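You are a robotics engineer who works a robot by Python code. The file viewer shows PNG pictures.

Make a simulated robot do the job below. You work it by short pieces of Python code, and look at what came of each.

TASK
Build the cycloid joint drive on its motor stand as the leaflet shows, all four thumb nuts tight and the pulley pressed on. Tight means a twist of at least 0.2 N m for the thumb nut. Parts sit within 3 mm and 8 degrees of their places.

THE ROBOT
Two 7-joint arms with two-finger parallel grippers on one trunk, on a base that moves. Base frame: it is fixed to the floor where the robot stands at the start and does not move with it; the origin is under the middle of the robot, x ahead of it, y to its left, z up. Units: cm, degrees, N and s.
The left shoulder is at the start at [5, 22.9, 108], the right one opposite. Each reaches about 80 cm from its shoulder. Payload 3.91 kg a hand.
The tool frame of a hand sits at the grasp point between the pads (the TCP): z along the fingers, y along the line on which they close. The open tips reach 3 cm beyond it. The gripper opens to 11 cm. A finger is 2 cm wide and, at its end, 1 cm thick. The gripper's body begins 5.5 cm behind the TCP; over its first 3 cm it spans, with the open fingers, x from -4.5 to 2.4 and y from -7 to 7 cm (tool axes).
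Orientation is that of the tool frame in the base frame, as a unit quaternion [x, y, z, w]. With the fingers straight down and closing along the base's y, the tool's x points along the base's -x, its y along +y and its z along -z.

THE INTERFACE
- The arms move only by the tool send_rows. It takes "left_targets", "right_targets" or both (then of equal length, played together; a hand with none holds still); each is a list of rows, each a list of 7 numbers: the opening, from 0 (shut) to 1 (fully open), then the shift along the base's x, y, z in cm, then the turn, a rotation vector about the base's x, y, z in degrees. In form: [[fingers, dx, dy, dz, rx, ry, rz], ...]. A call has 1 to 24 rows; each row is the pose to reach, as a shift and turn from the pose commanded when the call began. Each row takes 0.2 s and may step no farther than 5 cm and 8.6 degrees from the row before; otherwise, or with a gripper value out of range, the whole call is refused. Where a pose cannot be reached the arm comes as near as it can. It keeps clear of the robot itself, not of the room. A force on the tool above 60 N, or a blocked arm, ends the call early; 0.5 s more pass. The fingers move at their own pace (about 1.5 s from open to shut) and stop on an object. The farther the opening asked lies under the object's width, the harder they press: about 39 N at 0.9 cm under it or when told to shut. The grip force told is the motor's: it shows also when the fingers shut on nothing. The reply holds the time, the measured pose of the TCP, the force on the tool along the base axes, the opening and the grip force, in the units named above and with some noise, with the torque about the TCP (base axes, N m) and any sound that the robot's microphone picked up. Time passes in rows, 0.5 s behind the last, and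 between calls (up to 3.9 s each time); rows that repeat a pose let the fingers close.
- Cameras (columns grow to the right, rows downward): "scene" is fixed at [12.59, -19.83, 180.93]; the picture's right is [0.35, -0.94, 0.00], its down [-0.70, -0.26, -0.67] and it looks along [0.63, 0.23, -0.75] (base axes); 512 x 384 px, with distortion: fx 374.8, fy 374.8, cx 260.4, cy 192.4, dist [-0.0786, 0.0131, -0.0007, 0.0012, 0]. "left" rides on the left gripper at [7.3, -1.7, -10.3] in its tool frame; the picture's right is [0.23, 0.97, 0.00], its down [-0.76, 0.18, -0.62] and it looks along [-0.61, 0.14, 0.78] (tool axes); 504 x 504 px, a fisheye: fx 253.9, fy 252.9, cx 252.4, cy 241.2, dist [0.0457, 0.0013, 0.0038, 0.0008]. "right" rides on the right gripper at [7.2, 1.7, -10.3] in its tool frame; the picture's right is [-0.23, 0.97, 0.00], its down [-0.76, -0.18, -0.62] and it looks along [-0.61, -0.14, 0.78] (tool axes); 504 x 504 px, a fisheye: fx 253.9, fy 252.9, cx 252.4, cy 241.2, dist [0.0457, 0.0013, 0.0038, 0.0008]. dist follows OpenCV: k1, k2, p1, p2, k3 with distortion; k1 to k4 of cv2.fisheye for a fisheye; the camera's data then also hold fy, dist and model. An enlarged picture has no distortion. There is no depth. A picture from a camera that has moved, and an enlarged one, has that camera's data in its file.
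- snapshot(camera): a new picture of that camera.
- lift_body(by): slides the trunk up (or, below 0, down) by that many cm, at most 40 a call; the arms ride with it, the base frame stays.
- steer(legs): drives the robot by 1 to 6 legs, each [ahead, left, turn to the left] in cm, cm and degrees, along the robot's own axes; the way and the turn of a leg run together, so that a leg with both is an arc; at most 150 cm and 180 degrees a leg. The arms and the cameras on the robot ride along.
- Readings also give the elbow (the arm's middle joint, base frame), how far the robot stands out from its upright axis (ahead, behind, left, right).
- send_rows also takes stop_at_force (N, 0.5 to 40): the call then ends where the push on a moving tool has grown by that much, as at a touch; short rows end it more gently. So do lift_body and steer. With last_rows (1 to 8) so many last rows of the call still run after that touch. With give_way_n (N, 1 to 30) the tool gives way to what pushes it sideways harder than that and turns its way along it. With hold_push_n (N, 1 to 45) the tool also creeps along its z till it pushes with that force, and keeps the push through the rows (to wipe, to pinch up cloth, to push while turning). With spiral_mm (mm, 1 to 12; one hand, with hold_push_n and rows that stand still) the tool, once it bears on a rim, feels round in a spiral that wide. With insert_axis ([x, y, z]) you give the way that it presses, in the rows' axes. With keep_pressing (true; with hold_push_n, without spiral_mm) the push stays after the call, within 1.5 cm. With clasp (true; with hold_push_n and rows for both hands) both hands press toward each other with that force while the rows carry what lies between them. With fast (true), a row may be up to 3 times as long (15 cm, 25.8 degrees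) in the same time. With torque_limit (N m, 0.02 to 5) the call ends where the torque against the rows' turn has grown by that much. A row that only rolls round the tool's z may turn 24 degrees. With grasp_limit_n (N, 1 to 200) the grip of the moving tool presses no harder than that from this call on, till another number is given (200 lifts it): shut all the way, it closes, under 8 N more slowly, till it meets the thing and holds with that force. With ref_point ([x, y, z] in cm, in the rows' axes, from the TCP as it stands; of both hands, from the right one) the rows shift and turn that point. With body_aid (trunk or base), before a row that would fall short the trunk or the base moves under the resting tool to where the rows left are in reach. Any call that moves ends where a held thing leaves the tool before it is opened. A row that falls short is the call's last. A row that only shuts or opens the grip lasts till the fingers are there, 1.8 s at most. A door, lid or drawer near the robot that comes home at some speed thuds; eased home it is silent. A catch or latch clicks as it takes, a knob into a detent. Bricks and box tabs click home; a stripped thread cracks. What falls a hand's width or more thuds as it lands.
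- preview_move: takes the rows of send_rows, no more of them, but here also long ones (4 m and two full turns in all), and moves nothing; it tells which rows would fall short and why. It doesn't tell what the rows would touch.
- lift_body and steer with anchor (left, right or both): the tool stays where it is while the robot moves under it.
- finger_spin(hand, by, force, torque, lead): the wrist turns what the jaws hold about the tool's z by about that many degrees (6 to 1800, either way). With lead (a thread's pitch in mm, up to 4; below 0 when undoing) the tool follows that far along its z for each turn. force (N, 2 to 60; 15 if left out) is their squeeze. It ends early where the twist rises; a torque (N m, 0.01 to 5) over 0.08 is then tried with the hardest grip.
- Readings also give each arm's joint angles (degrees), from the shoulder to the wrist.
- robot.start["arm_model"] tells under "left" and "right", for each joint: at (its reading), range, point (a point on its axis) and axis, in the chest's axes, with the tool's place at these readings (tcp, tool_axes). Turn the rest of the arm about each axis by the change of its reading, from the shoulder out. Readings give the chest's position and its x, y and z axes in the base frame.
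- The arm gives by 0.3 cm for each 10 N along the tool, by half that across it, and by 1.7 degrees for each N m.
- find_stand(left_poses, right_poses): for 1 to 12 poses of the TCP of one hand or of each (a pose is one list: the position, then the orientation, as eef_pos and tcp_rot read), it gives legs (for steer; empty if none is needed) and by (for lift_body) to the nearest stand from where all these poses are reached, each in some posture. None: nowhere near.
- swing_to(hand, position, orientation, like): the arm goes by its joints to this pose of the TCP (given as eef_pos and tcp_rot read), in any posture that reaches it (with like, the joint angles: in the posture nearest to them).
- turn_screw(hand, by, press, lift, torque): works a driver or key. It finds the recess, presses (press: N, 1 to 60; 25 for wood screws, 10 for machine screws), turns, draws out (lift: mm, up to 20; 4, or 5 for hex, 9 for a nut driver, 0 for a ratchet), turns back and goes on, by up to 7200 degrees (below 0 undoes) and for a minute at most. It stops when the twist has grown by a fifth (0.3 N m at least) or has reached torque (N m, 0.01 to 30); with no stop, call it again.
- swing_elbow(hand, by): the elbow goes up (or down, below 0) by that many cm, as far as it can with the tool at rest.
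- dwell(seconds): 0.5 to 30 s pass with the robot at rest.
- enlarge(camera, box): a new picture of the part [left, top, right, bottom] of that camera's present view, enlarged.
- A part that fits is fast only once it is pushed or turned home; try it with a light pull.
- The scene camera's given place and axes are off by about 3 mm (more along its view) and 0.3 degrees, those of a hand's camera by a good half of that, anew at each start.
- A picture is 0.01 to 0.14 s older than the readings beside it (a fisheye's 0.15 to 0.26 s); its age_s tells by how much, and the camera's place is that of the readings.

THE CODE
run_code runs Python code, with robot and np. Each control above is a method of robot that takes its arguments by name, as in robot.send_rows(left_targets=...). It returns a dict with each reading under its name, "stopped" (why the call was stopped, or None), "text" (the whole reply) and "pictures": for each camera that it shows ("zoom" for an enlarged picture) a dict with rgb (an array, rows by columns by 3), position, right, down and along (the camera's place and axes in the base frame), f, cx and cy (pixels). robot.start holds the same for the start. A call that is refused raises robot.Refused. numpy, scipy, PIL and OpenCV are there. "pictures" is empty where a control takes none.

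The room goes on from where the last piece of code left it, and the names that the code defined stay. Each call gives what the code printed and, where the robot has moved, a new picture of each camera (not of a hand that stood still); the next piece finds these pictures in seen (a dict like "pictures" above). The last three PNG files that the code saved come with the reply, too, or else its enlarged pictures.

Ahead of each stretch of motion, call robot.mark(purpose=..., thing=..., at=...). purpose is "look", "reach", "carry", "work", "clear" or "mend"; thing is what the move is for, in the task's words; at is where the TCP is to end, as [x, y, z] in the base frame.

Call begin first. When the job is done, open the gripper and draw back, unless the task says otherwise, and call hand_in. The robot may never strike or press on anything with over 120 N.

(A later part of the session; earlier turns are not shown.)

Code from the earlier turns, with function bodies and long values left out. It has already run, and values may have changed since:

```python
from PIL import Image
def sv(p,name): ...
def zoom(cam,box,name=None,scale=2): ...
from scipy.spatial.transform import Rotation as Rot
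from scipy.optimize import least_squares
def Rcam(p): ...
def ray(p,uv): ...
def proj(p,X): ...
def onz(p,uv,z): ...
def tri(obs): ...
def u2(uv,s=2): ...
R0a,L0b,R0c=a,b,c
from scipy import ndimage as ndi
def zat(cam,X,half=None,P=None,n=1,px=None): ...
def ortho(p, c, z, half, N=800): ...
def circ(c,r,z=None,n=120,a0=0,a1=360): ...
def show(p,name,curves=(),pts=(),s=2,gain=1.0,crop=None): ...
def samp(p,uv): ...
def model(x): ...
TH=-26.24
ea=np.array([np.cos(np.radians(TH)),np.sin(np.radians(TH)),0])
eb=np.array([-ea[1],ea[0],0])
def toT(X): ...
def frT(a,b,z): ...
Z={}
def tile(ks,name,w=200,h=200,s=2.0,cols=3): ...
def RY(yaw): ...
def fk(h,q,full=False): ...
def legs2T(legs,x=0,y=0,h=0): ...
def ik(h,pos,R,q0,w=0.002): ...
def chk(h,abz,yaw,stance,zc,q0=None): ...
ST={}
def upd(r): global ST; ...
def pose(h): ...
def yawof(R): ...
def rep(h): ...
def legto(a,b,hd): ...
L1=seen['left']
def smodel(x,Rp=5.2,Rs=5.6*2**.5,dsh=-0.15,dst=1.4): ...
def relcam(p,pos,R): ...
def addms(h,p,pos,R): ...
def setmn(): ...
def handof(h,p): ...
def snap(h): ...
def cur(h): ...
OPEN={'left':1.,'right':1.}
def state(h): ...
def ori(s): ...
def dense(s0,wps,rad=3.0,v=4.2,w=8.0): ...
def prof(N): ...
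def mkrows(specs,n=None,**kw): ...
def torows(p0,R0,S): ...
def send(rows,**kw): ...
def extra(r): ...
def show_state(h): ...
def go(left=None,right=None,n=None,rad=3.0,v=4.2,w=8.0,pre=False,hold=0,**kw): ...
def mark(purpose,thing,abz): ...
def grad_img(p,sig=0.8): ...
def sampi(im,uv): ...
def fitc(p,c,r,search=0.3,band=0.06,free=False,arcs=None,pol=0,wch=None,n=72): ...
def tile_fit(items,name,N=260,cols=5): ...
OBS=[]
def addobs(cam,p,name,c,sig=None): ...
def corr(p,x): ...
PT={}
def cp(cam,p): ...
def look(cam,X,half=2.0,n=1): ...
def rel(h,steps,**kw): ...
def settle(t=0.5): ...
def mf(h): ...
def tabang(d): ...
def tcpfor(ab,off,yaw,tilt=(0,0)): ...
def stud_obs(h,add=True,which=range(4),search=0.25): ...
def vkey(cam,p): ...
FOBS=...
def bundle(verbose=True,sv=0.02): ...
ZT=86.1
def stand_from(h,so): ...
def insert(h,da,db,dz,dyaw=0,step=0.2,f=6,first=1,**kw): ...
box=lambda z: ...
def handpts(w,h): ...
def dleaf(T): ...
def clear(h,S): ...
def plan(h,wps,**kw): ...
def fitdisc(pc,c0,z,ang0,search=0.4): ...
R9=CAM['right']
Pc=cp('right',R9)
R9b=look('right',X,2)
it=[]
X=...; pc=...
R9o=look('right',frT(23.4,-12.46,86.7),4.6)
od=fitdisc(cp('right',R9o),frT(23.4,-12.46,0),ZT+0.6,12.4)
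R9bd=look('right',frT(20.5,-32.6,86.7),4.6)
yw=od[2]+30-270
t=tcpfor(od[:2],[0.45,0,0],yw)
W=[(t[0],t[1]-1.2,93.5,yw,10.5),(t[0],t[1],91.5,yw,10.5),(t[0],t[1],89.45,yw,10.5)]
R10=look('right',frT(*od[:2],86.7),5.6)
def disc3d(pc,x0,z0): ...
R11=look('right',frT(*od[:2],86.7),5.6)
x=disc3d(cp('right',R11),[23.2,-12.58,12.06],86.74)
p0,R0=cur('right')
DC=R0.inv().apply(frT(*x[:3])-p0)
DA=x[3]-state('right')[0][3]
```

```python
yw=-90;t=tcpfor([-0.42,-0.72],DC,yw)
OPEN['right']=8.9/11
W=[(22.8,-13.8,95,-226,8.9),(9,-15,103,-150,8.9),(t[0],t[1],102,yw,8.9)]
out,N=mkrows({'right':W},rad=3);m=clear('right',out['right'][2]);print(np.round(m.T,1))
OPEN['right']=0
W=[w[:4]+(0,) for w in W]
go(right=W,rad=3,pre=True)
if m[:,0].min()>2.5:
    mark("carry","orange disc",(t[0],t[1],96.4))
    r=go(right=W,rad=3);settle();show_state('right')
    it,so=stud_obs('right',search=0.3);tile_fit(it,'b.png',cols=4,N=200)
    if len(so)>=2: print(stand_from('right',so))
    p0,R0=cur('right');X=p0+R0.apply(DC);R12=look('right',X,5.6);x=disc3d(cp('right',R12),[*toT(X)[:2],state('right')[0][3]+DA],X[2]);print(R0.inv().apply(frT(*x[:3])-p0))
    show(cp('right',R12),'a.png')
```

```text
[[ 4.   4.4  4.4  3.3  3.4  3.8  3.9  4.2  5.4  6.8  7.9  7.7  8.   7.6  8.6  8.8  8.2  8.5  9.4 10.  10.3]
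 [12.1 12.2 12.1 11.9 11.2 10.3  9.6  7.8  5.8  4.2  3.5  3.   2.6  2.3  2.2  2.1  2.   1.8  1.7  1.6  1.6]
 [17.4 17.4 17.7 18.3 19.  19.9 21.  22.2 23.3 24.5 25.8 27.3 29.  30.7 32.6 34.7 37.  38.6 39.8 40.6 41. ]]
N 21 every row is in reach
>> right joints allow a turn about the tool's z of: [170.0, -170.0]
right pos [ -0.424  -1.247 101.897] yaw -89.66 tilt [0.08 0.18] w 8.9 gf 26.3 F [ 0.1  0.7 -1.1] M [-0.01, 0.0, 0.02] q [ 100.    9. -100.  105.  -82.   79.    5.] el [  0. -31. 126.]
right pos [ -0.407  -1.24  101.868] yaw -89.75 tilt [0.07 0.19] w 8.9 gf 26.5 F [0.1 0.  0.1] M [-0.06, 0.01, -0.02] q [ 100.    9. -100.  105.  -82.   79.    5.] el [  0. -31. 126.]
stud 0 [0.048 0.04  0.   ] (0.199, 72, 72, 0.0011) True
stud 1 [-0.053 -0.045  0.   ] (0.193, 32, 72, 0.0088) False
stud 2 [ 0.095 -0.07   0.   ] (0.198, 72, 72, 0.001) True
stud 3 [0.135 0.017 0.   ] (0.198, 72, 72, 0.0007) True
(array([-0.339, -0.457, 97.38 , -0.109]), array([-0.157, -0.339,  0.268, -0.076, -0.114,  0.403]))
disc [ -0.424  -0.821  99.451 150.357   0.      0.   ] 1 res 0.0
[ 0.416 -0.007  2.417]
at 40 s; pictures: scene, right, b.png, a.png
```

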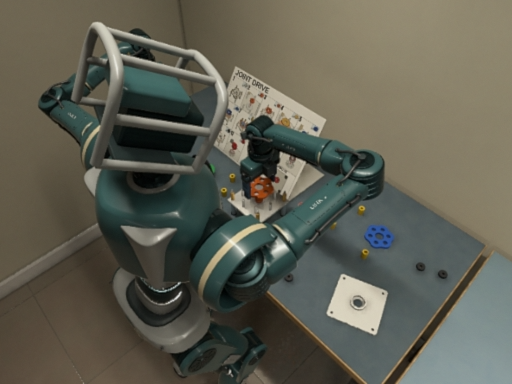

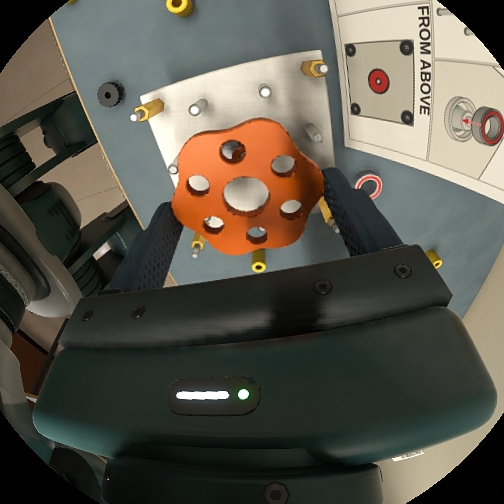

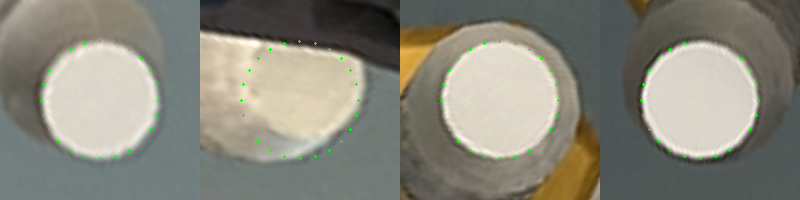

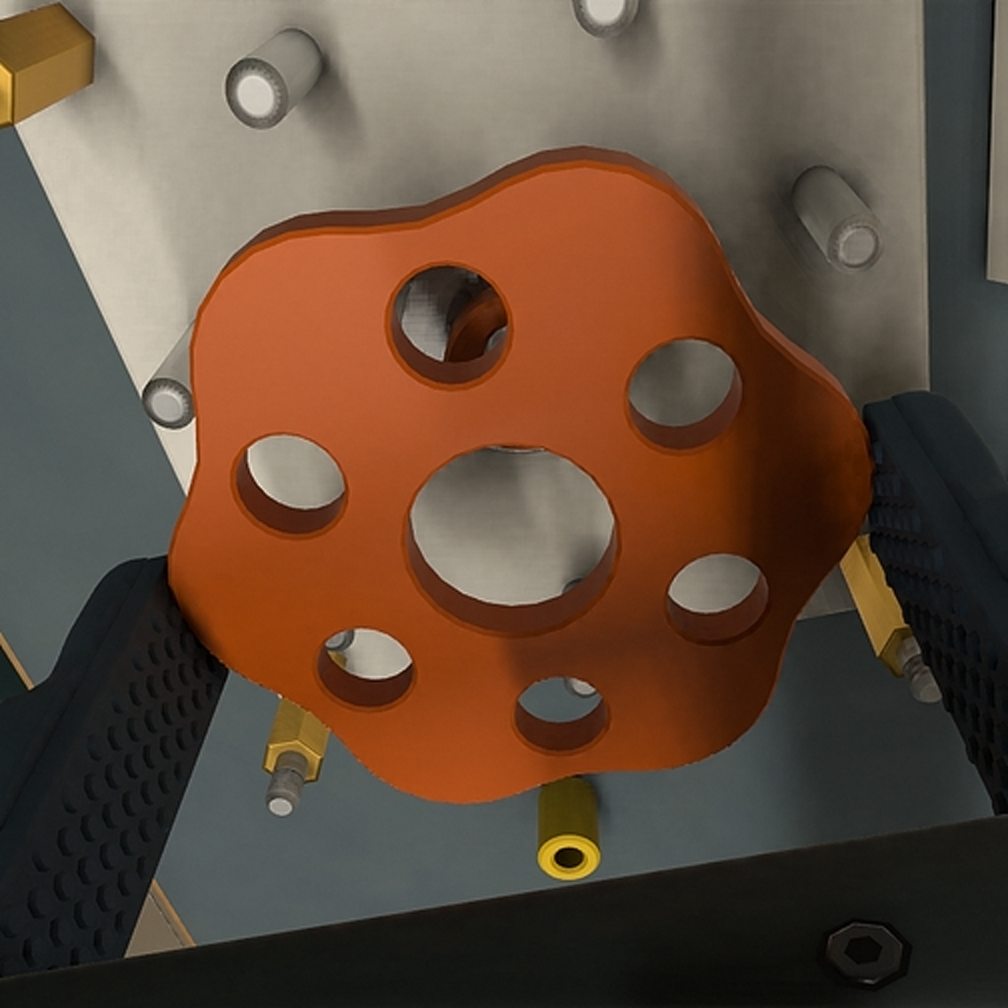

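```python
r=rel('right',[(0,0.085,0.064,-0.8,-0.47),(0,0.085,0.064,-1.8,-0.47),(0,0.085,0.064,-2.8,-0.47),(0,0.085,0.064,-3.6,-0.47),(0,0.085,0.064,-4.15,-0.47),(0,0.085,0.064,-4.4,-0.47)],stop_at_force=6)
settle();show_state('right')
it,so=stud_obs('right',search=0.2)
if len(so)>=2: print(stand_from('right',so))
p0,R0=cur('right');X=p0+R0.apply(DC);print('disc at',toT(X));R13=look('right',X,2.4);pc=cp('right',R13)
c=fitc(pc,frT(-0.38,-0.45,95.87),0.19,search=0.2,band=0.03,free=True);print('pilot',toT(c),fitc.info)
show(pc,'a.png',curves=[circ(X,1.33),circ(np.r_[X[:2],94.03],1.22),circ(c,0.19)],gain=1.3)
```

```text
dt 2.2 
right pos [-0.434 -1.125 97.527] yaw -90.41 tilt [0.15 0.15] w 8.9 gf 26.2 F [ 0.8  0.2 -0.5] M [0.02, -0.02, -0.01] q [  96.    8. -104.  104.  -87.   76.    6.] el [  1. -30. 124.]
right pos [-0.43  -1.125 97.536] yaw -90.41 tilt [0.16 0.13] w 8.9 gf 26.5 F [0.1 0.6 0.3] M [-0.01, -0.02, 0.05] q [  96.    8. -104.  104.  -87.   76.    6.] el [  1. -30. 124.]
stud 1 [0.019 0.225 0.   ] (0.205, 42, 72, 0.0062) False
stud 2 [ 0.07  -0.013  0.   ] (0.198, 72, 72, 0.0009) True
stud 3 [0.074 0.092 0.   ] (0.199, 72, 72, 0.0008) True
(array([-0.388, -0.388, 97.42 , -0.219]), array([ 0., -0.,  0., -0.]))
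disc at [-0.439 -0.702 95.12 ]
pilot [-0.379 -0.443 95.87 ] (0.191, 59, 72, 0.0081)
at 43 s; pictures: scene, right, a.png
```

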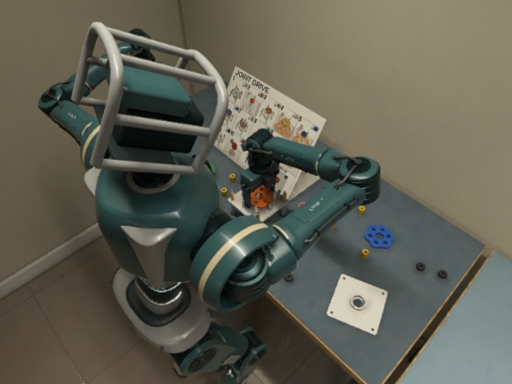

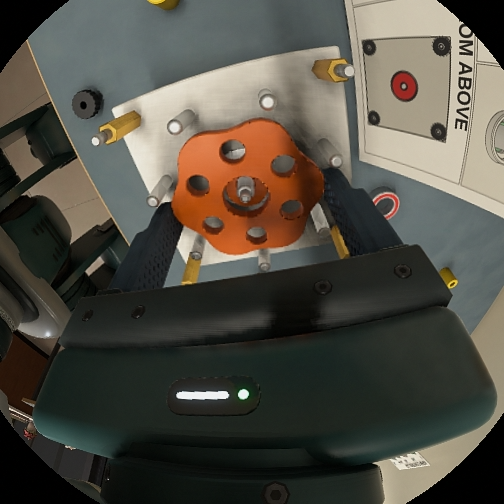

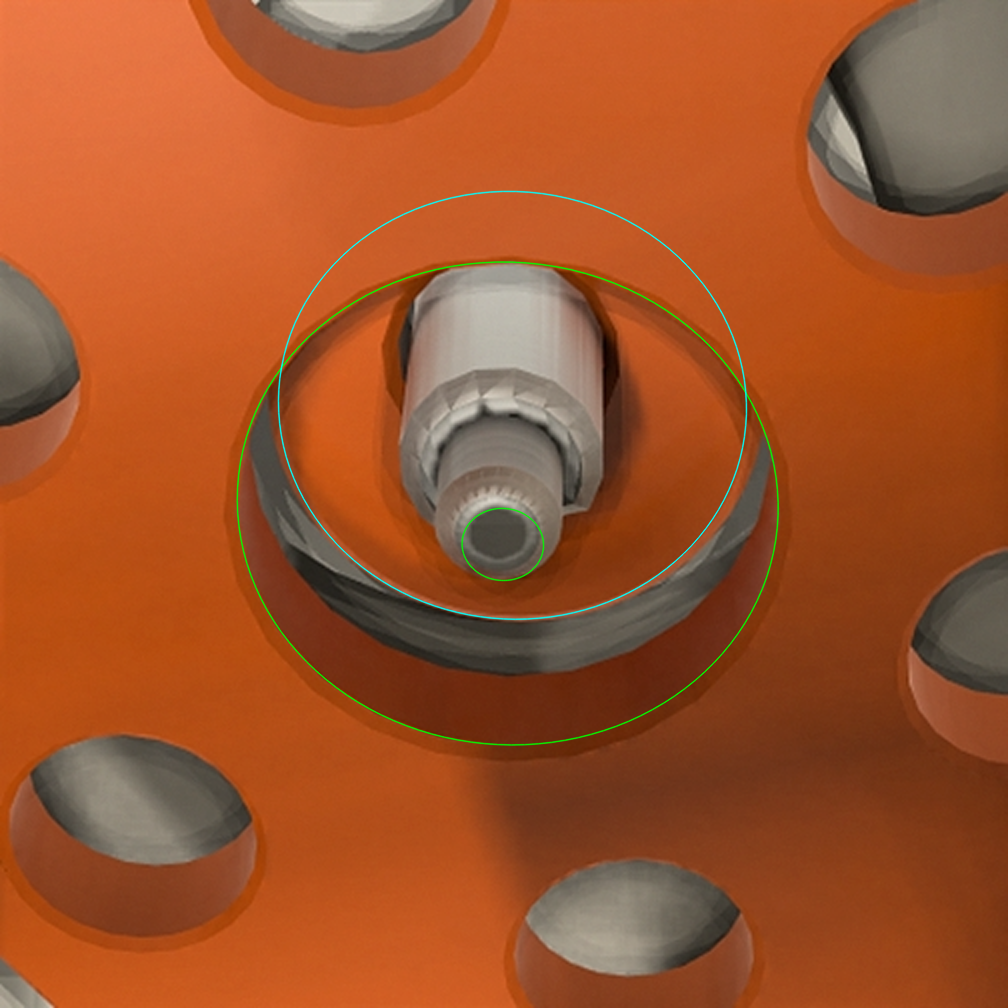

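```python
r=insert('right',0.03,0.0,-1.3,step=0.15,f=6)
p0,R0=cur('right');X=p0+R0.apply(DC);print('disc at',toT(X));R14=look('right',X,3);show(cp('right',R14),'a.png',gain=1.2)
```

```text
dt 2.1 
right pos [-0.329 -1.208 96.356] yaw -90.24 tilt [0.13 0.01] w 8.9 gf 26.1 F [-0.3  0.5  2.5] M [-0.01, -0.02, -0.01] q [  95.    7. -105.  104.  -88.   75.    6.] el [  1. -30. 123.]
disc at [-0.334 -0.786 93.94 ]
at 45 s; pictures: scene, right, a.png
```

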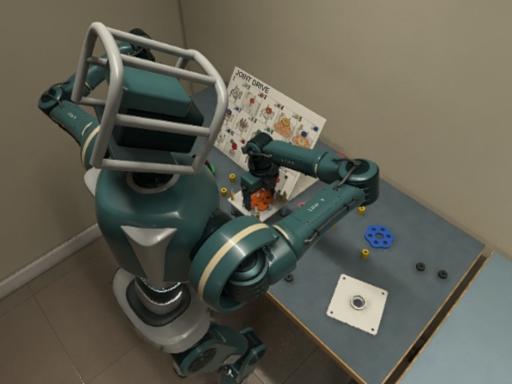

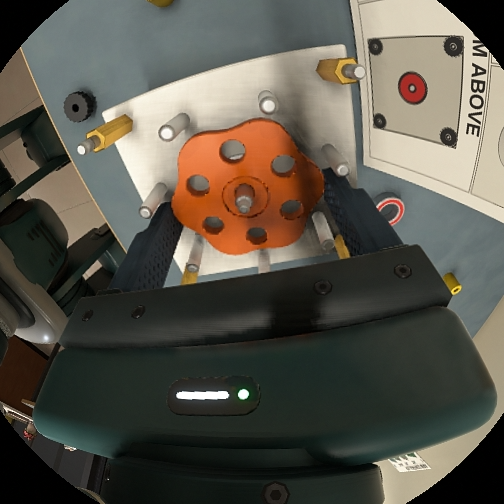

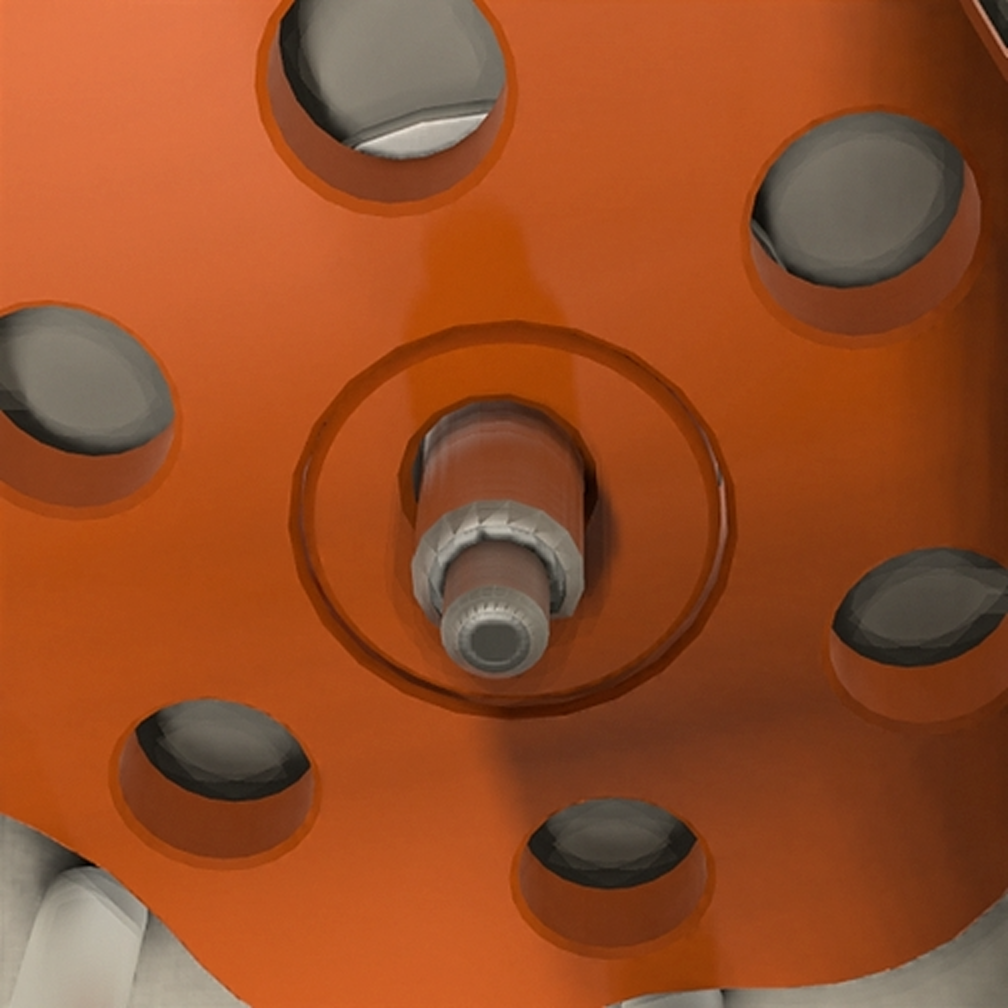

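```python
def shoulder(st,zc,h='right'):
    a0,b0,hd=st;c,s=np.cos(np.radians(hd)),np.sin(np.radians(hd));y=-22.9 if h=='right' else 22.9
    return np.array([a0+5*c-y*s,b0+5*s+y*c,zc])
def segd(A,B): return dleaf(A+np.linspace(0,1,40)[:,None]*(B-A)).min()
def swiv(S,Wr):
    d=Wr-S;L=np.linalg.norm(d);u=d/L;l1,l2=31.07,30.07
    if L>l1+l2: return None
    x=(L*L+l1*l1-l2*l2)/(2*L);r=np.sqrt(l1*l1-x*x);up=np.array([0,0,1.])-u[2]*u;up/=np.linalg.norm(up);rt=np.cross(u,up)
    return L,[(a_,S+x*u+r*(np.cos(np.radians(a_))*up+np.sin(np.radians(a_))*rt)) for a_ in (0,30,45,60,75,90)]
Wr=np.array([33.84,15.27,108.2])
for st in((-34,-5,60),(-34,0,60),(-34,5,60),(-34,-10,75),(-34,-5,75),(-34,0,75),(-34,-10,90),(-34,-5,90),(-32,0,70)):
    for zc in(121,128):
        S=shoulder(st,zc);o=swiv(S,Wr)
        print(st,zc,np.round(S[:2]),None if o is None else (round(o[0],1),[(a_,round(E[2]),round(segd(E,Wr),1)) for a_,E in o[1]]))
for yw in(0,-90,-180):
    r=robot.find_stand(right_poses=[list(frT(33.84,15.27,89.2))+list(RY(yw).as_quat())]);print(yw,r['text'],legs2T(r['legs'],*ST['robot x, y, heading']) if r.get('legs') else '')
```

```text
(-34, -5, 60) 121 [-12. -12.] (np.float64(54.6), [(0, 128, np.float64(3.3)), (30, 126, np.float64(3.7)), (45, 124, np.float64(3.5)), (60, 121, np.float64(2.8)), (75, 118, np.float64(1.5)), (90, 114, np.float64(0.0))])
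(-34, -5, 60) 128 [-12. -12.] (np.float64(56.7), [(0, 129, np.float64(3.7)), (30, 127, np.float64(4.0)), (45, 126, np.float64(3.8)), (60, 123, np.float64(3.3)), (75, 121, np.float64(2.3)), (90, 118, np.float64(1.0))])
(-34, 0, 60) 121 [-12.  -7.] (np.float64(52.3), [(0, 130, np.float64(3.9)), (30, 128, np.float64(4.3)), (45, 125, np.float64(4.0)), (60, 122, np.float64(3.2)), (75, 118, np.float64(1.8)), (90, 114, np.float64(0.0))])
(-34, 0, 60) 128 [-12.  -7.] (np.float64(54.4), [(0, 131, np.float64(4.4)), (30, 129, np.float64(4.7)), (45, 127, np.float64(4.4)), (60, 124, np.float64(3.8)), (75, 121, np.float64(2.7)), (90, 118, np.float64(1.1))])
(-34, 5, 60) 121 [-12.  -2.] (np.float64(50.4), [(0, 131, np.float64(4.3)), (30, 129, np.float64(4.6)), (45, 126, np.float64(4.2)), (60, 123, np.float64(3.3)), (75, 119, np.float64(1.8)), (90, 114, np.float64(0.0))])
(-34, 5, 60) 128 [-12.  -2.] (np.float64(52.6), [(0, 132, np.float64(4.8)), (30, 130, np.float64(5.1)), (45, 128, np.float64(4.8)), (60, 125, np.float64(4.0)), (75, 122, np.float64(2.7)), (90, 118, np.float64(0.9))])
(-34, -10, 75) 121 [-11. -11.] (np.float64(53.2), [(0, 129, np.float64(3.8)), (30, 127, np.float64(4.3)), (45, 125, np.float64(4.1)), (60, 122, np.float64(3.4)), (75, 118, np.float64(2.1)), (90, 114, np.float64(0.1))])
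(-34, -10, 75) 128 [-11. -11.] (np.float64(55.3), [(0, 130, np.float64(4.2)), (30, 128, np.float64(4.7)), (45, 126, np.float64(4.5)), (60, 124, np.float64(3.9)), (75, 121, np.float64(2.9)), (90, 118, np.float64(1.4))])
(-34, -5, 75) 121 [-11.  -6.] (np.float64(50.9), [(0, 131, np.float64(4.3)), (30, 129, np.float64(4.8)), (45, 126, np.float64(4.5)), (60, 123, np.float64(3.7)), (75, 119, np.float64(2.2)), (90, 114, np.float64(0.1))])
(-34, -5, 75) 128 [-11.  -6.] (np.float64(53.1), [(0, 132, np.float64(4.8)), (30, 130, np.float64(5.2)), (45, 128, np.float64(5.0)), (60, 125, np.float64(4.3)), (75, 122, np.float64(3.2)), (90, 118, np.float64(1.4))])
(-34, 0, 75) 121 [-11.  -1.] (np.float64(49.0), [(0, 132, np.float64(4.7)), (30, 130, np.float64(5.0)), (45, 127, np.float64(4.6)), (60, 123, np.float64(3.8)), (75, 119, np.float64(2.1)), (90, 114, np.float64(0.1))])
(-34, 0, 75) 128 [-11.  -1.] (np.float64(51.3), [(0, 133, np.float64(5.2)), (30, 131, np.float64(5.5)), (45, 129, np.float64(5.2)), (60, 126, np.float64(4.4)), (75, 122, np.float64(3.1)), (90, 118, np.float64(1.1))])
(-34, -10, 90) 121 [-11.  -5.] (np.float64(50.9), [(0, 131, np.float64(4.3)), (30, 129, np.float64(4.7)), (45, 126, np.float64(4.4)), (60, 123, np.float64(3.6)), (75, 119, np.float64(2.0)), (90, 114, np.float64(0.1))])
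(-34, -10, 90) 128 [-11.  -5.] (np.float64(53.1), [(0, 132, np.float64(4.8)), (30, 130, np.float64(5.1)), (45, 128, np.float64(4.8)), (60, 125, np.float64(4.2)), (75, 122, np.float64(3.0)), (90, 118, np.float64(1.2))])
(-34, -5, 90) 121 [-11.  -0.] (np.float64(49.2), [(0, 132, np.float64(4.6)), (30, 130, np.float64(4.8)), (45, 127, np.float64(4.4)), (60, 123, np.float64(3.5)), (75, 119, np.float64(1.9)), (90, 114, np.float64(0.0))])
(-34, -5, 90) 128 [-11.  -0.] (np.float64(51.4), [(0, 133, np.float64(5.2)), (30, 131, np.float64(5.3)), (45, 129, np.float64(5.0)), (60, 125, np.float64(4.2)), (75, 122, np.float64(2.9)), (90, 118, np.float64(0.9))])
(-32, 0, 70) 121 [-9. -3.] (np.float64(48.1), [(0, 133, np.float64(5.0)), (30, 130, np.float64(5.5)), (45, 127, np.float64(5.3)), (60, 124, np.float64(4.5)), (75, 119, np.float64(2.9)), (90, 114, np.float64(0.1))])
(-32, 0, 70) 128 [-9. -3.] (np.float64(50.5), [(0, 134, np.float64(5.6)), (30, 132, np.float64(6.0)), (45, 129, np.float64(5.8)), (60, 126, np.float64(5.1)), (75, 122, np.float64(3.8)), (90, 118, np.float64(1.7))])
0 legs: [[0.0, 7.5, 0.0], [0.0, 0.0, 90.0]]
by: 0.0 (array([-35.523,   1.914]), 90.44)
-90 legs: [[0.0, 7.5, 0.0], [0.0, 0.0, 90.0]]
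by: 0.0 (array([-35.523,   1.914]), 90.44)
-180 legs: [[0.0, 7.5, 0.0], [0.0, 0.0, 90.0]]
by: 0.0 (array([-35.523,   1.914]), 90.44)
at 45 s; pictures: scene
```

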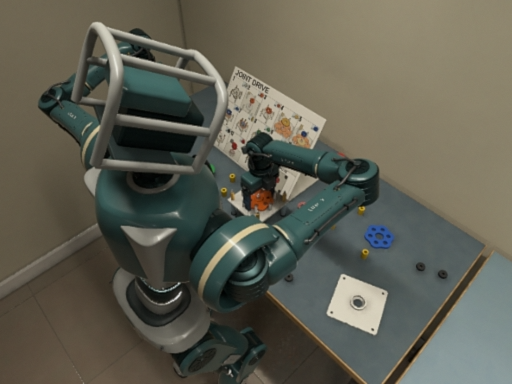

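```python
p=zoom('scene',[70,200,315,384]);pc=cp('scene',p)
cx=np.array(ST['chest position'])
edge=np.array([frT(-17.4,b_,86.1) for b_ in(-60,30)])
show(pc,'a.png',curves=[circ(np.r_[cx[:2],86],15),circ(np.r_[cx[:2],70],15),edge,np.array([np.r_[cx[:2],z] for z in(60,130)])],gain=1.4)
show(cp('right',R9),'b.png',curves=[circ(np.r_[cx[:2],86],15),np.array([np.r_[cx[:2],z] for z in np.linspace(40,130,20)])],gain=1.4,crop=(600,300,1008,1008),s=2)
tip=np.array([33.84,15.27,86.2]);res=[]
for hd in(60,75,90):
  for b0 in(-15,-10,-5,0,5,10):
    for tm in(0,10,15,20):
      for td in((0,) if tm==0 else(-60,-30,0,30,60)):
        Wr=tip+22*np.array([np.sin(np.radians(tm))*np.cos(np.radians(td)),np.sin(np.radians(tm))*np.sin(np.radians(td)),np.cos(np.radians(tm))])
        o=swiv(shoulder((-34.5,b0,hd),128),Wr)
        if o: res.append((tm,[round(segd(E,Wr),1) for a_,E in o[1]],hd,b0,td,round(o[0],1)))
for tm in(0,10,15,20):
    for x in sorted([r_ for r_ in res if r_[0]==tm],key=lambda r_:-r_[1][1]-r_[1][2])[:4]: print(x[0],np.array(x[1]),x[2:])
```

```text
0 [5.4 5.4 5.  4.1 2.7 0.7] (75, 5, 0, np.float64(50.4))
0 [5.1 5.3 5.  4.2 2.9 1. ] (75, 0, 0, np.float64(51.8))
0 [5.6 5.4 4.8 3.8 2.3 0.3] (75, 10, 0, np.float64(49.5))
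0 [5.3 5.3 4.8 3.9 2.4 0.5] (90, 0, 0, np.float64(50.6))
10 [7.  6.9 6.3 5.2 3.5 1.5] (75, 5, 0, np.float64(54.0))
10 [7.3 7.  6.2 5.  3.3 1.1] (75, 10, 0, np.float64(53.1))
10 [7.  6.8 6.2 5.  3.4 1.3] (75, 5, -30, np.float64(53.1))
10 [7.2 6.8 6.  4.8 3.  0.9] (75, 10, -30, np.float64(52.5))
15 [7.6 7.2 6.4 5.1 3.4 1.3] (75, 10, 0, np.float64(55.0))
15 [7.3 7.1 6.3 5.1 3.4 1.3] (75, 5, -30, np.float64(54.6))
15 [7.2 7.  6.3 5.2 3.6 1.6] (75, 5, 0, np.float64(55.8))
15 [7.5 7.  6.2 4.9 3.1 1. ] (75, 10, -30, np.float64(54.0))
20 [7.3 6.9 6.1 4.9 3.2 1.3] (75, 5, -30, np.float64(56.1))
20 [7.3 6.9 6.1 4.8 3.2 1.4] (75, 10, 0, np.float64(56.9))
20 [7.5 6.9 6.  4.7 3.  1. ] (75, 10, -30, np.float64(55.7))
20 [6.9 6.7 5.9 4.8 3.2 1.3] (75, 10, 30, np.float64(56.5))
at 45 s; pictures: a.png, b.png
```

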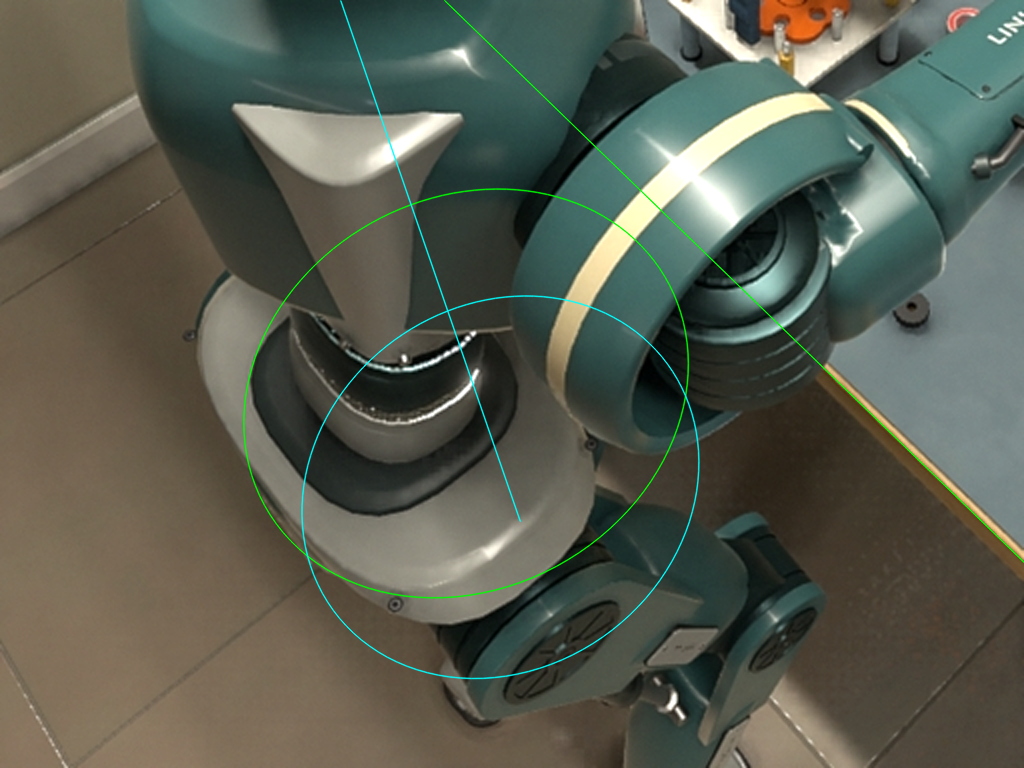

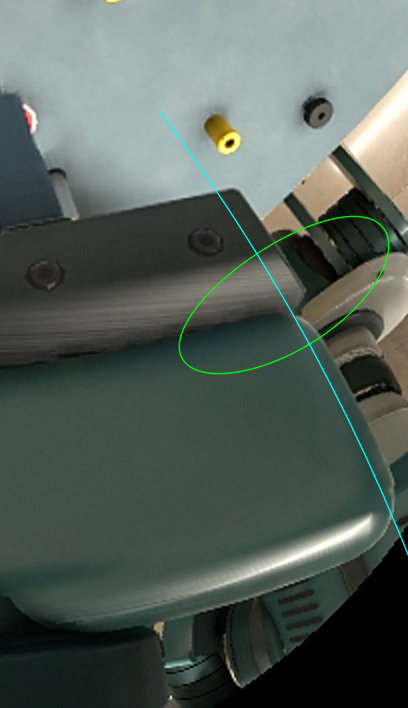

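```python
A=np.array(ST['chest axes']);print(cx)
for z in(80,84,86,88,90,92):
    X=onz(pc,u2([(190,335),(395,603),(590,443),(470,622),(560,560),(197,360)]),z);print(z,np.round((X-cx)@A.T,1)[:,:2].tolist())
for z in(64,68,72,76,80):
    X=onz(pc,u2([(562,650),(778,645)]),z);print('hip',z,np.round((X-cx)@A.T,1)[:,:2].tolist())
p=zoom('right',[0,130,150,400],'a.png')
```

```text
[ 49.36  17.7  120.98]
80 [[-12.1, 19.9], [-12.0, -6.9], [4.1, -7.2], [-9.2, -11.3], [-2.5, -12.2], [-12.7, 17.7]]
84 [[-12.3, 17.2], [-12.2, -8.6], [3.3, -8.8], [-9.5, -12.8], [-3.0, -13.7], [-12.9, 15.1]]
86 [[-12.4, 15.8], [-12.3, -9.5], [2.9, -9.7], [-9.6, -13.6], [-3.3, -14.4], [-13.0, 13.7]]
88 [[-12.5, 14.4], [-12.4, -10.3], [2.4, -10.5], [-9.8, -14.4], [-3.6, -15.2], [-13.1, 12.4]]
90 [[-12.6, 13.0], [-12.5, -11.2], [2.0, -11.4], [-9.9, -15.1], [-3.9, -15.9], [-13.1, 11.1]]
92 [[-12.7, 11.7], [-12.6, -12.0], [1.6, -12.2], [-10.1, -15.9], [-4.2, -16.7], [-13.2, 9.7]]
hip 64 [[-4.1, -11.6], [7.7, -22.5]]
hip 68 [[-4.6, -12.9], [6.9, -23.5]]
hip 72 [[-5.0, -14.2], [6.0, -24.4]]
hip 76 [[-5.5, -15.5], [5.2, -25.3]]
hip 80 [[-5.9, -16.8], [4.4, -26.2]]
at 45 s; pictures: a.png
```

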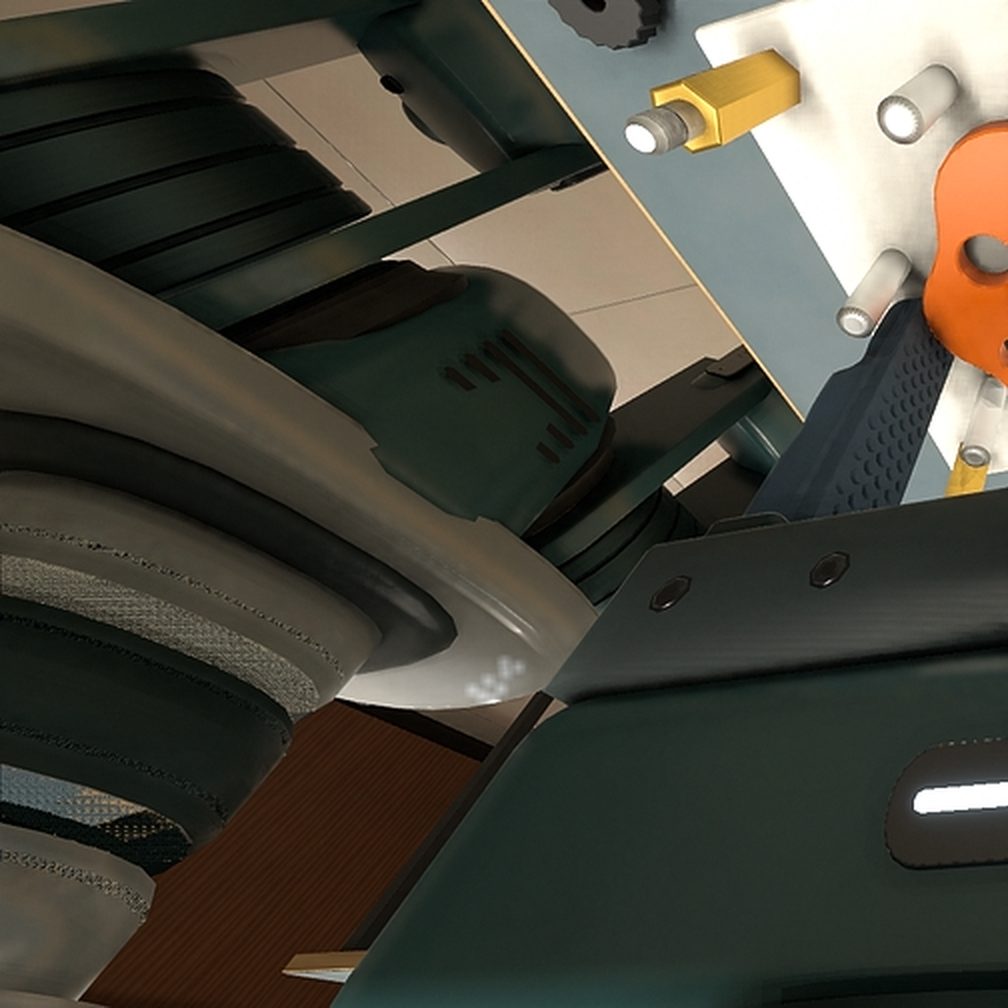

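```python
def azline(p,uv):
    d=ray(p,uv);return toT(p['position'])[:2],np.array([d@ea,d@eb])
Lc=cp('left',L1)
g=Lc['rgb'].astype(float).mean(2)
q=zoom('scene',[165,0,229,48]);qc=cp('scene',q);gg=q['rgb'].astype(float).mean(2)
cols=[int(np.argmin(ndi.gaussian_filter1d(gg[r_-8:r_+8].mean(0),2)[20:300]))+20 for r_ in(30,190,350)];print(cols)
o1,d1=azline(qc,(cols[1],190))
for r_ in(258,268,278):
    row=g[r_,405:470];k=405+int(np.argmin(row-ndi.gaussian_filter1d(row,4)));o2,d2=azline(Lc,(k,r_))
    t=np.linalg.solve(np.c_[d1,-d2],o2-o1);print(k,o1+t[0]*d1)
pc=cp('right',R9b)
c=fitc(pc,PT['bcam'],1.24,search=0.3,band=0.04,free=True,pol=1);print(toT(c),fitc.info)
K=onz(pc,u2([(616,502),(601,527)]),86.8);d=K[1]-K[0];print('flat edge dir',tabang(d),'hole dir',tabang(onz(pc,u2((586,505)),86.8)-c))
Image.fromarray((ortho(pc,c,86.8,2,600)*1.5).clip(0,255).astype(np.uint8)).save('a.png')
PT['bcam']=c
Pc=cp('right',R9);print('table far edge',toT(onz(Pc,[(84,150),(78,280),(100,90)],86.1)))
```

```text
[120, 145, 169]
427 [ 45.129 102.792]
434 [ 44.462 101.705]
440 [ 45.778 103.85 ]
[33.711 15.461 86.8  ] (1.281, 50, 72, 0.015)
flat edge dir 81.04844407410882 hole dir 162.11605996570222
table far edge [[ 42.915  -2.722  86.1  ]
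 [ 41.875  26.727  86.1  ]
 [ 42.535 -11.419  86.1  ]]
at 45 s; pictures: a.png
```

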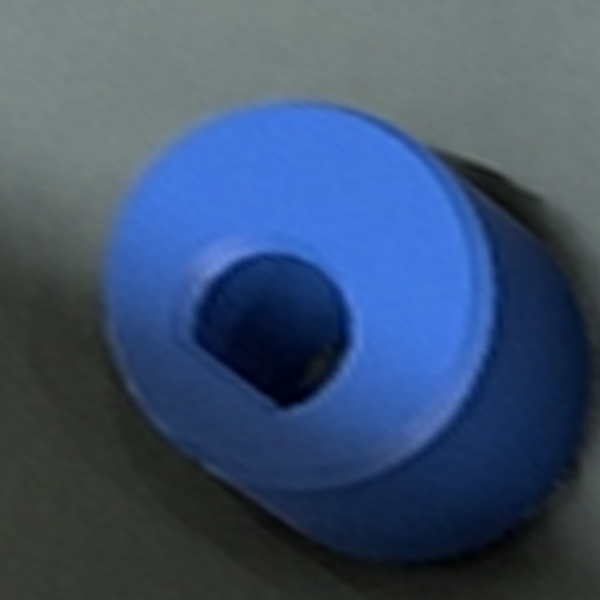

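```python
q2=zoom('scene',[0,220,104,298],'a.png');q3=zoom('left',[335,150,419,234],'b.png')
for b_ in(106,108,110,112): print(b_,o1+d1*(b_-o1[1])/d1[1])
for b_ in (106,108,110):
    print(b_,proj(cp('scene',q2),[frT(-25,b_,0),frT(-10,b_,0)])*2, proj(cp('left',q3),[frT(-25,b_,0),frT(-45,b_,0)])*2)
show(cp('left',q3),'b.png',curves=[np.array([frT(-5,b_,0),frT(-70,b_,0)]) for b_ in(100,105,110)],gain=1.5)
show(cp('scene',q2),'a.png',curves=[np.array([frT(20,b_,0),frT(-70,b_,0)]) for b_ in(100,105,110)],gain=1.5)
```

```text
106 [ 47.096 106.   ]
108 [ 48.322 108.   ]
110 [ 49.549 110.   ]
112 [ 50.775 112.   ]
106 [[1076.237   41.629]
 [1274.833  -77.382]] [[-303.115  599.121]
 [  37.764  561.685]]
108 [[1061.705   24.253]
 [1259.91   -93.753]] [[-303.214  628.667]
 [  34.505  591.905]]
110 [[1047.297    7.024]
 [1245.109 -109.989]] [[-303.311  657.677]
 [  31.306  621.569]]
at 45 s; pictures: b.png, a.png
```

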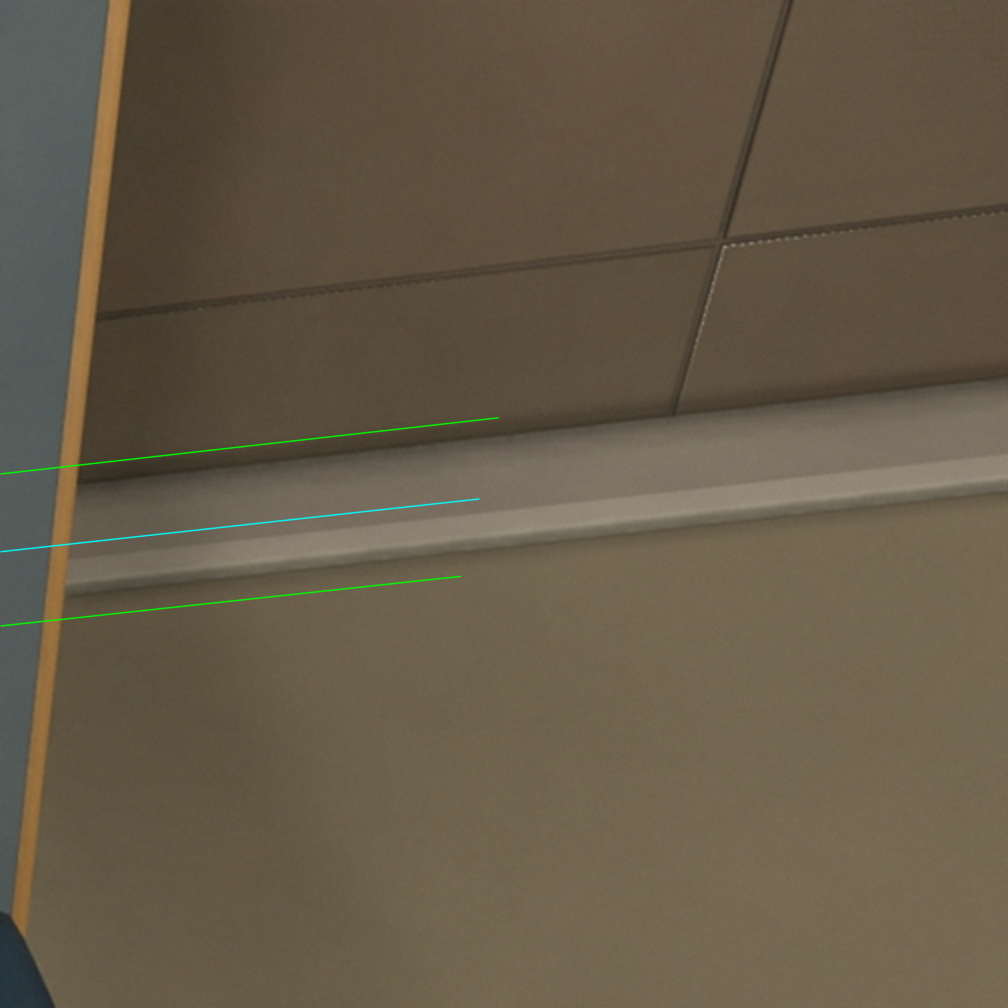

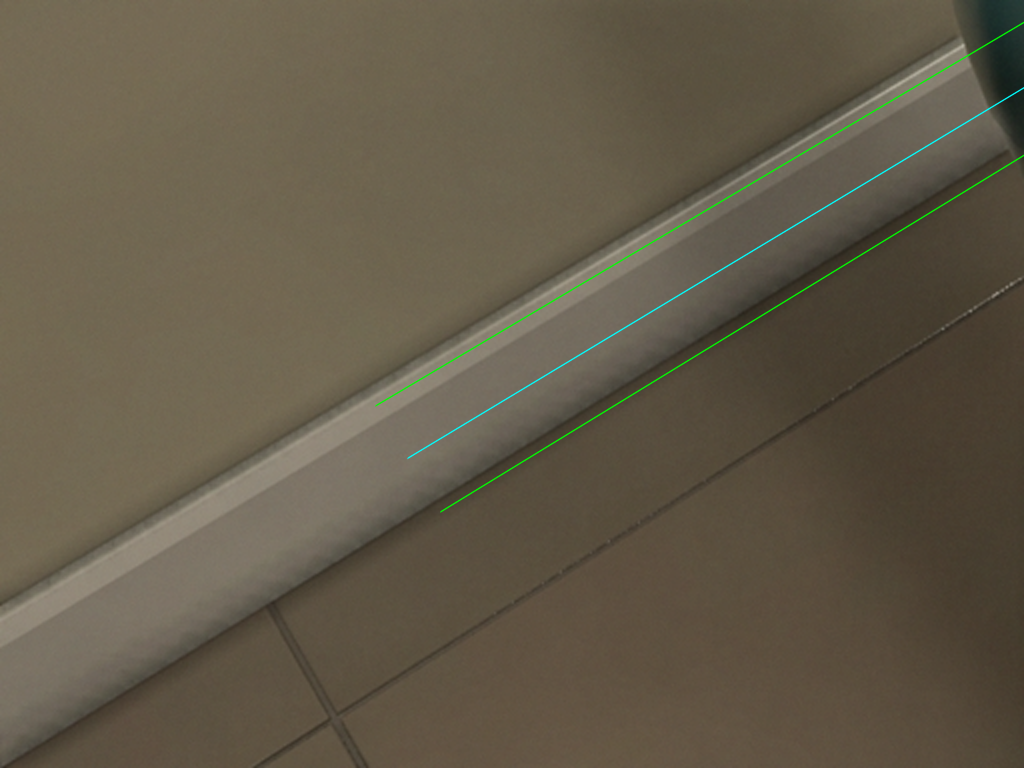

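```python
AW=45.0
L3=snap('left');show_state('left')
L3f=zoom('left',[170,150,340,280],'a.png')
Lc=cp('left',L3);X=onz(Lc,(271,109),87.0);L3w=look('left',X,2.5);pc=cp('left',L3w)
c=fitc(pc,X,1.95,search=0.2,band=0.04,free=True,pol=1);print('washer',toT(c),fitc.info)
ch=fitc(pc,c,0.56,search=0.05,band=0.05,free=True,pol=-1);print('hole',toT(ch),fitc.info)
cs=fitc(cp('scene',Z['washer']),c,1.97,search=0.6,band=0.04,free=True,pol=1);print('scene',toT(cs),fitc.info)
print(tri([(pc,proj(pc,c)),(cp('scene',Z['washer']),proj(cp('scene',Z['washer']),cs))]))
tile_fit([(pc,c,1.95),(cp('scene',Z['washer']),cs,1.97)],'b.png',cols=2,N=400)
L0f={k:v for k,v in L0b.items() if k!='rgb'}
```

```text
left pos [ -4.931  46.338 110.09 ] yaw 69.80 tilt [0.14 0.03] w 5.4 gf 0.0 F [ 0.4 -0.4 -0.4] M [0.0, 0.02, 0.02] q [ 119.   99. -100.  106.  -89.  109. -103.] el [-33.  48. 119.]
washer [-7.373 44.652 87.   ] (1.944, 36, 72, 0.0136)
hole [-7.495 44.581 87.   ] (0.6, 66, 72, 0.0059)
scene [-7.645 44.631 87.   ] (2.013, 35, 72, 0.0172)
(array([96.623, 50.504, 86.832]), [0.1113627700123274, 0.11136277001236228])
at 45 s; pictures: a.png, b.png
```

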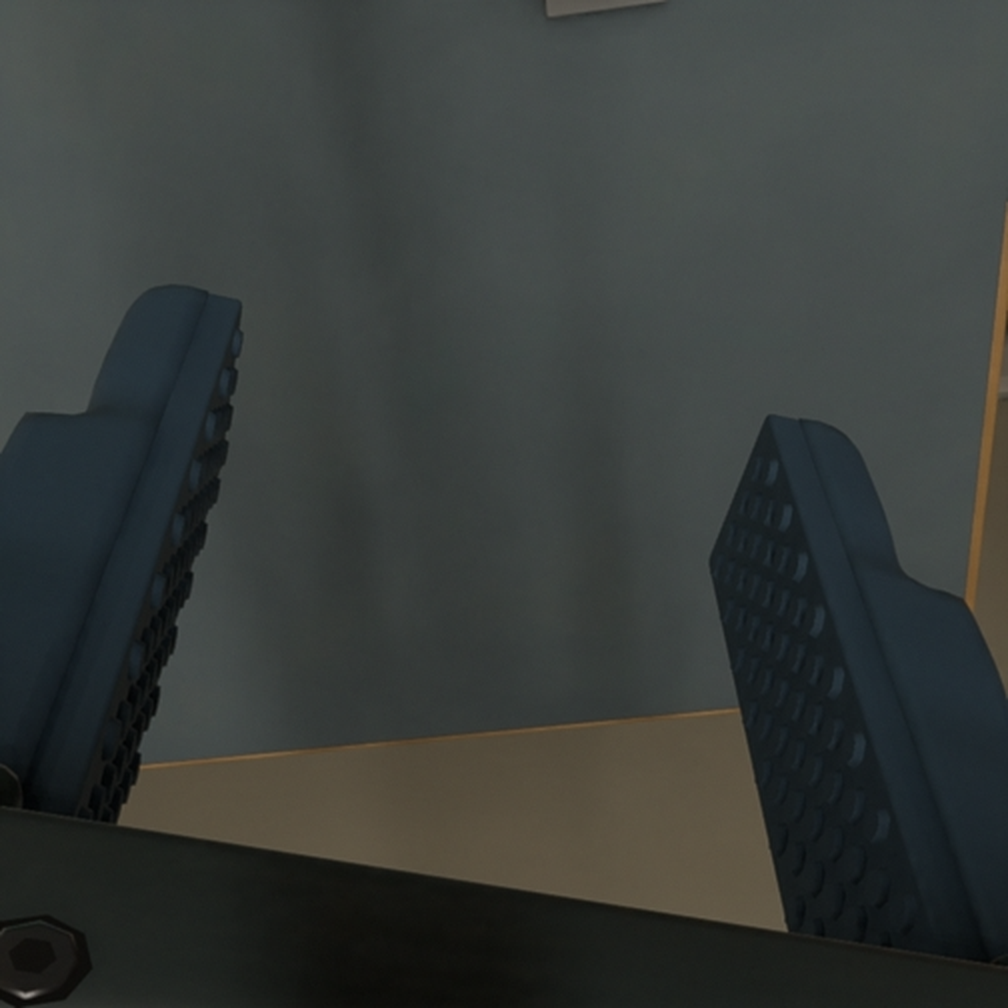

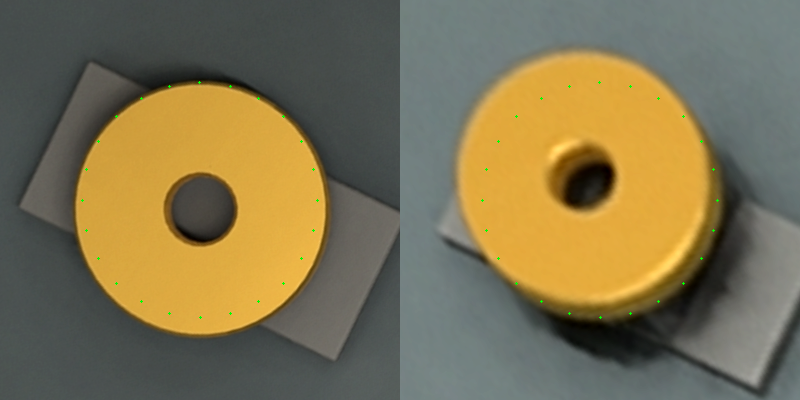

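```python
c=fitc(pc,X,2.05,search=0.2,band=0.04,free=True,pol=1);print('washer',toT(c),fitc.info)
addobs('left',L3w,'washer',onz(L3w,proj(pc,c),87.0))
ps=cp('scene',Z['washer']);cs=fitc(ps,c,2.07,search=0.6,band=0.04,free=True,pol=1);print('scene',toT(cs),fitc.info)
OBS.append(('scene',{k:v for k,v in Z['washer'].items() if k!='rgb'},'washer',proj(ps,cs),0.8))
c1=fitc(cp('left',L1),c,2.08,search=0.6,band=0.06,free=True,pol=1);print('L1',toT(c1),fitc.info)
OBS.append(('left',{k:v for k,v in L1.items() if k!='rgb'},'washer',proj(cp('left',L1),c1),0.3))
FOBS+= [('left',{k:v for k,v in L3f.items() if k!='rgb'},u2([(768,416),(709,562),(241,300)]),5.40),('left',L0f,u2([(np.nan,np.nan),(np.nan,np.nan),(871,320)]),10.99)]
PT['washer']=c
s=bundle(sv=0.08)
```

```text
washer [-7.506 44.576 87.   ] (2.075, 72, 72, 0.0035)
scene [-7.447 45.043 87.   ] (2.111, 70, 72, 0.0231)
L1 [-7.692 44.797 87.   ] (2.099, 72, 72, 0.0244)
code33:37: RuntimeWarning: invalid value encountered in sqrt
  sd=np.sqrt(np.diag(np.linalg.inv(s.jac.T@s.jac)))
left [-0.013 -0.081  0.055 -0.007 -0.056  0.003] sd [0.036 0.036 0.058 0.13  0.126 0.1  ]
right [ 0.198  0.015  0.075  0.093 -0.138  0.047] sd [0.025 0.027 0.058 0.091 0.09  0.086]
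scene [-0.323 -0.016 -0.     0.093 -0.159  0.219] sd [0.229 0.231 0.185 0.118 0.114 0.102]
stand [-0.409 -0.422 97.366  0.177] sd [0.036 0.037 0.061 0.091] finger [0.092 0.96 ]
n1 [-12.859   7.814  87.382] [0.051 0.058 0.093]
n2 [-10.189 -23.297  87.323] [0.054 0.055 0.078]
ocam [ -8.97  -12.291  86.809] [0.046 0.046 0.08 ]
r4 [ -2.88  -16.758  88.649] [0.046 0.046 0.074]
r5 [ 23.864 -22.965  88.861] [nan nan nan]
r6 [ 13.096 -20.141  89.096] [nan nan nan]
r7 [ 10.841 -33.904  88.016] [nan nan nan]
washer [-7.59  44.455 87.451] [0.095 0.107 0.191]
('left', np.float64(83.4), np.float64(14.8), np.float64(138.17)) [-0.046  0.1   -0.031  0.055  0.022 -0.031]
('left', np.float64(95.57), np.float64(44.56), np.float64(120.39)) [ 0.032  0.013  0.005  0.017 -0.036 -0.021]
('right', np.float64(68.57), np.float64(-10.65), np.float64(132.56)) [ 0.093  0.066  0.241  0.204 -0.074 -0.109]
('right', np.float64(77.38), np.float64(0.18), np.float64(99.39)) [ 0.02   0.042  0.046  0.024 -0.007 -0.009]
('right', np.float64(77.74), np.float64(-0.12), np.float64(105.32)) [ 0.033  0.016 -0.    -0.038  0.083  0.07 ]
('right', np.float64(80.52), np.float64(13.46), np.float64(113.91)) [ 0.08  -0.051 -0.009  0.01   0.246 -0.34 ]
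('right', np.float64(80.55), np.float64(13.69), np.float64(109.53)) [-0.046  0.053 -0.009  0.026 -0.12   0.068]
('right', np.float64(87.38), np.float64(11.84), np.float64(112.19)) [-0.06   0.001 -0.026 -0.055  0.016  0.031]
('right', np.float64(87.46), np.float64(11.89), np.float64(107.87)) [-0.015  0.006  0.032  0.011 -0.056  0.094]
('right', np.float64(98.67), np.float64(-23.72), np.float64(116.27)) [ 0.009 -0.029 -0.009 -0.038 -0.021  0.026]
rms 0.46876849528711895 max 2.8329449453578386
at 45 s; pictures: none, as the robot has not moved
```

```python
for o in OBS:
    if o[2] in('r5','r6','r7'): PT[o[2]]=onz(cp('right',o[1]),o[3],88.66);print(o[2],toT(PT[o[2]]))
OBS=[o for o in OBS if o[2] not in('r5','r6','r7')]
s0=state('right')[0]
mark("clear","orange disc",(s0[0],s0[1],102.5))
r=rel('right',[(9.8,0,0,0)])
wa=toT(PT['washer'])
WR=[(s0[0],s0[1],103,-90,9.8),(-5,-44,108,-215,4.0)];WL=[(wa[0],wa[1],93,80,5.4)]
plan('right',WR);go(left=WL,right=WR,pre=True)
```

```text
r5 [ 23.825 -22.933  88.66 ]
r6 [ 12.851 -20.073  88.66 ]
r7 [ 11.183 -33.558  88.66 ]
dt 0.6 
right pos [-0.441 -1.242 96.263] yaw -90.39 tilt [0.08 0.06] w 9.8 gf 0.1 F [-0.8 -0.2  0.3] M [-0.01, 0.05, -0.02] q [  95.    7. -105.  104.  -89.   74.    6.] el [  1. -30. 123.]
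leaflet [ 7.6  8.8 10.4 11.1 12.6 14.7 16.  16.9 18.7 20.7 23.  25.8 28.4 30.6 32.7 34.9 37.3 39.6 41.  41.6] 
stand [ 0.   0.   2.3  3.1  3.4  3.7  4.5  6.1  8.2 10.5 13.1 15.7 18.5 21.3 24.1 26.8 29.6 32.  33.5 34.2] 
wall min 37.055457187173516
N 20 every row is in reach
N 20 every row is in reach
at 45 s; pictures: scene, right
```

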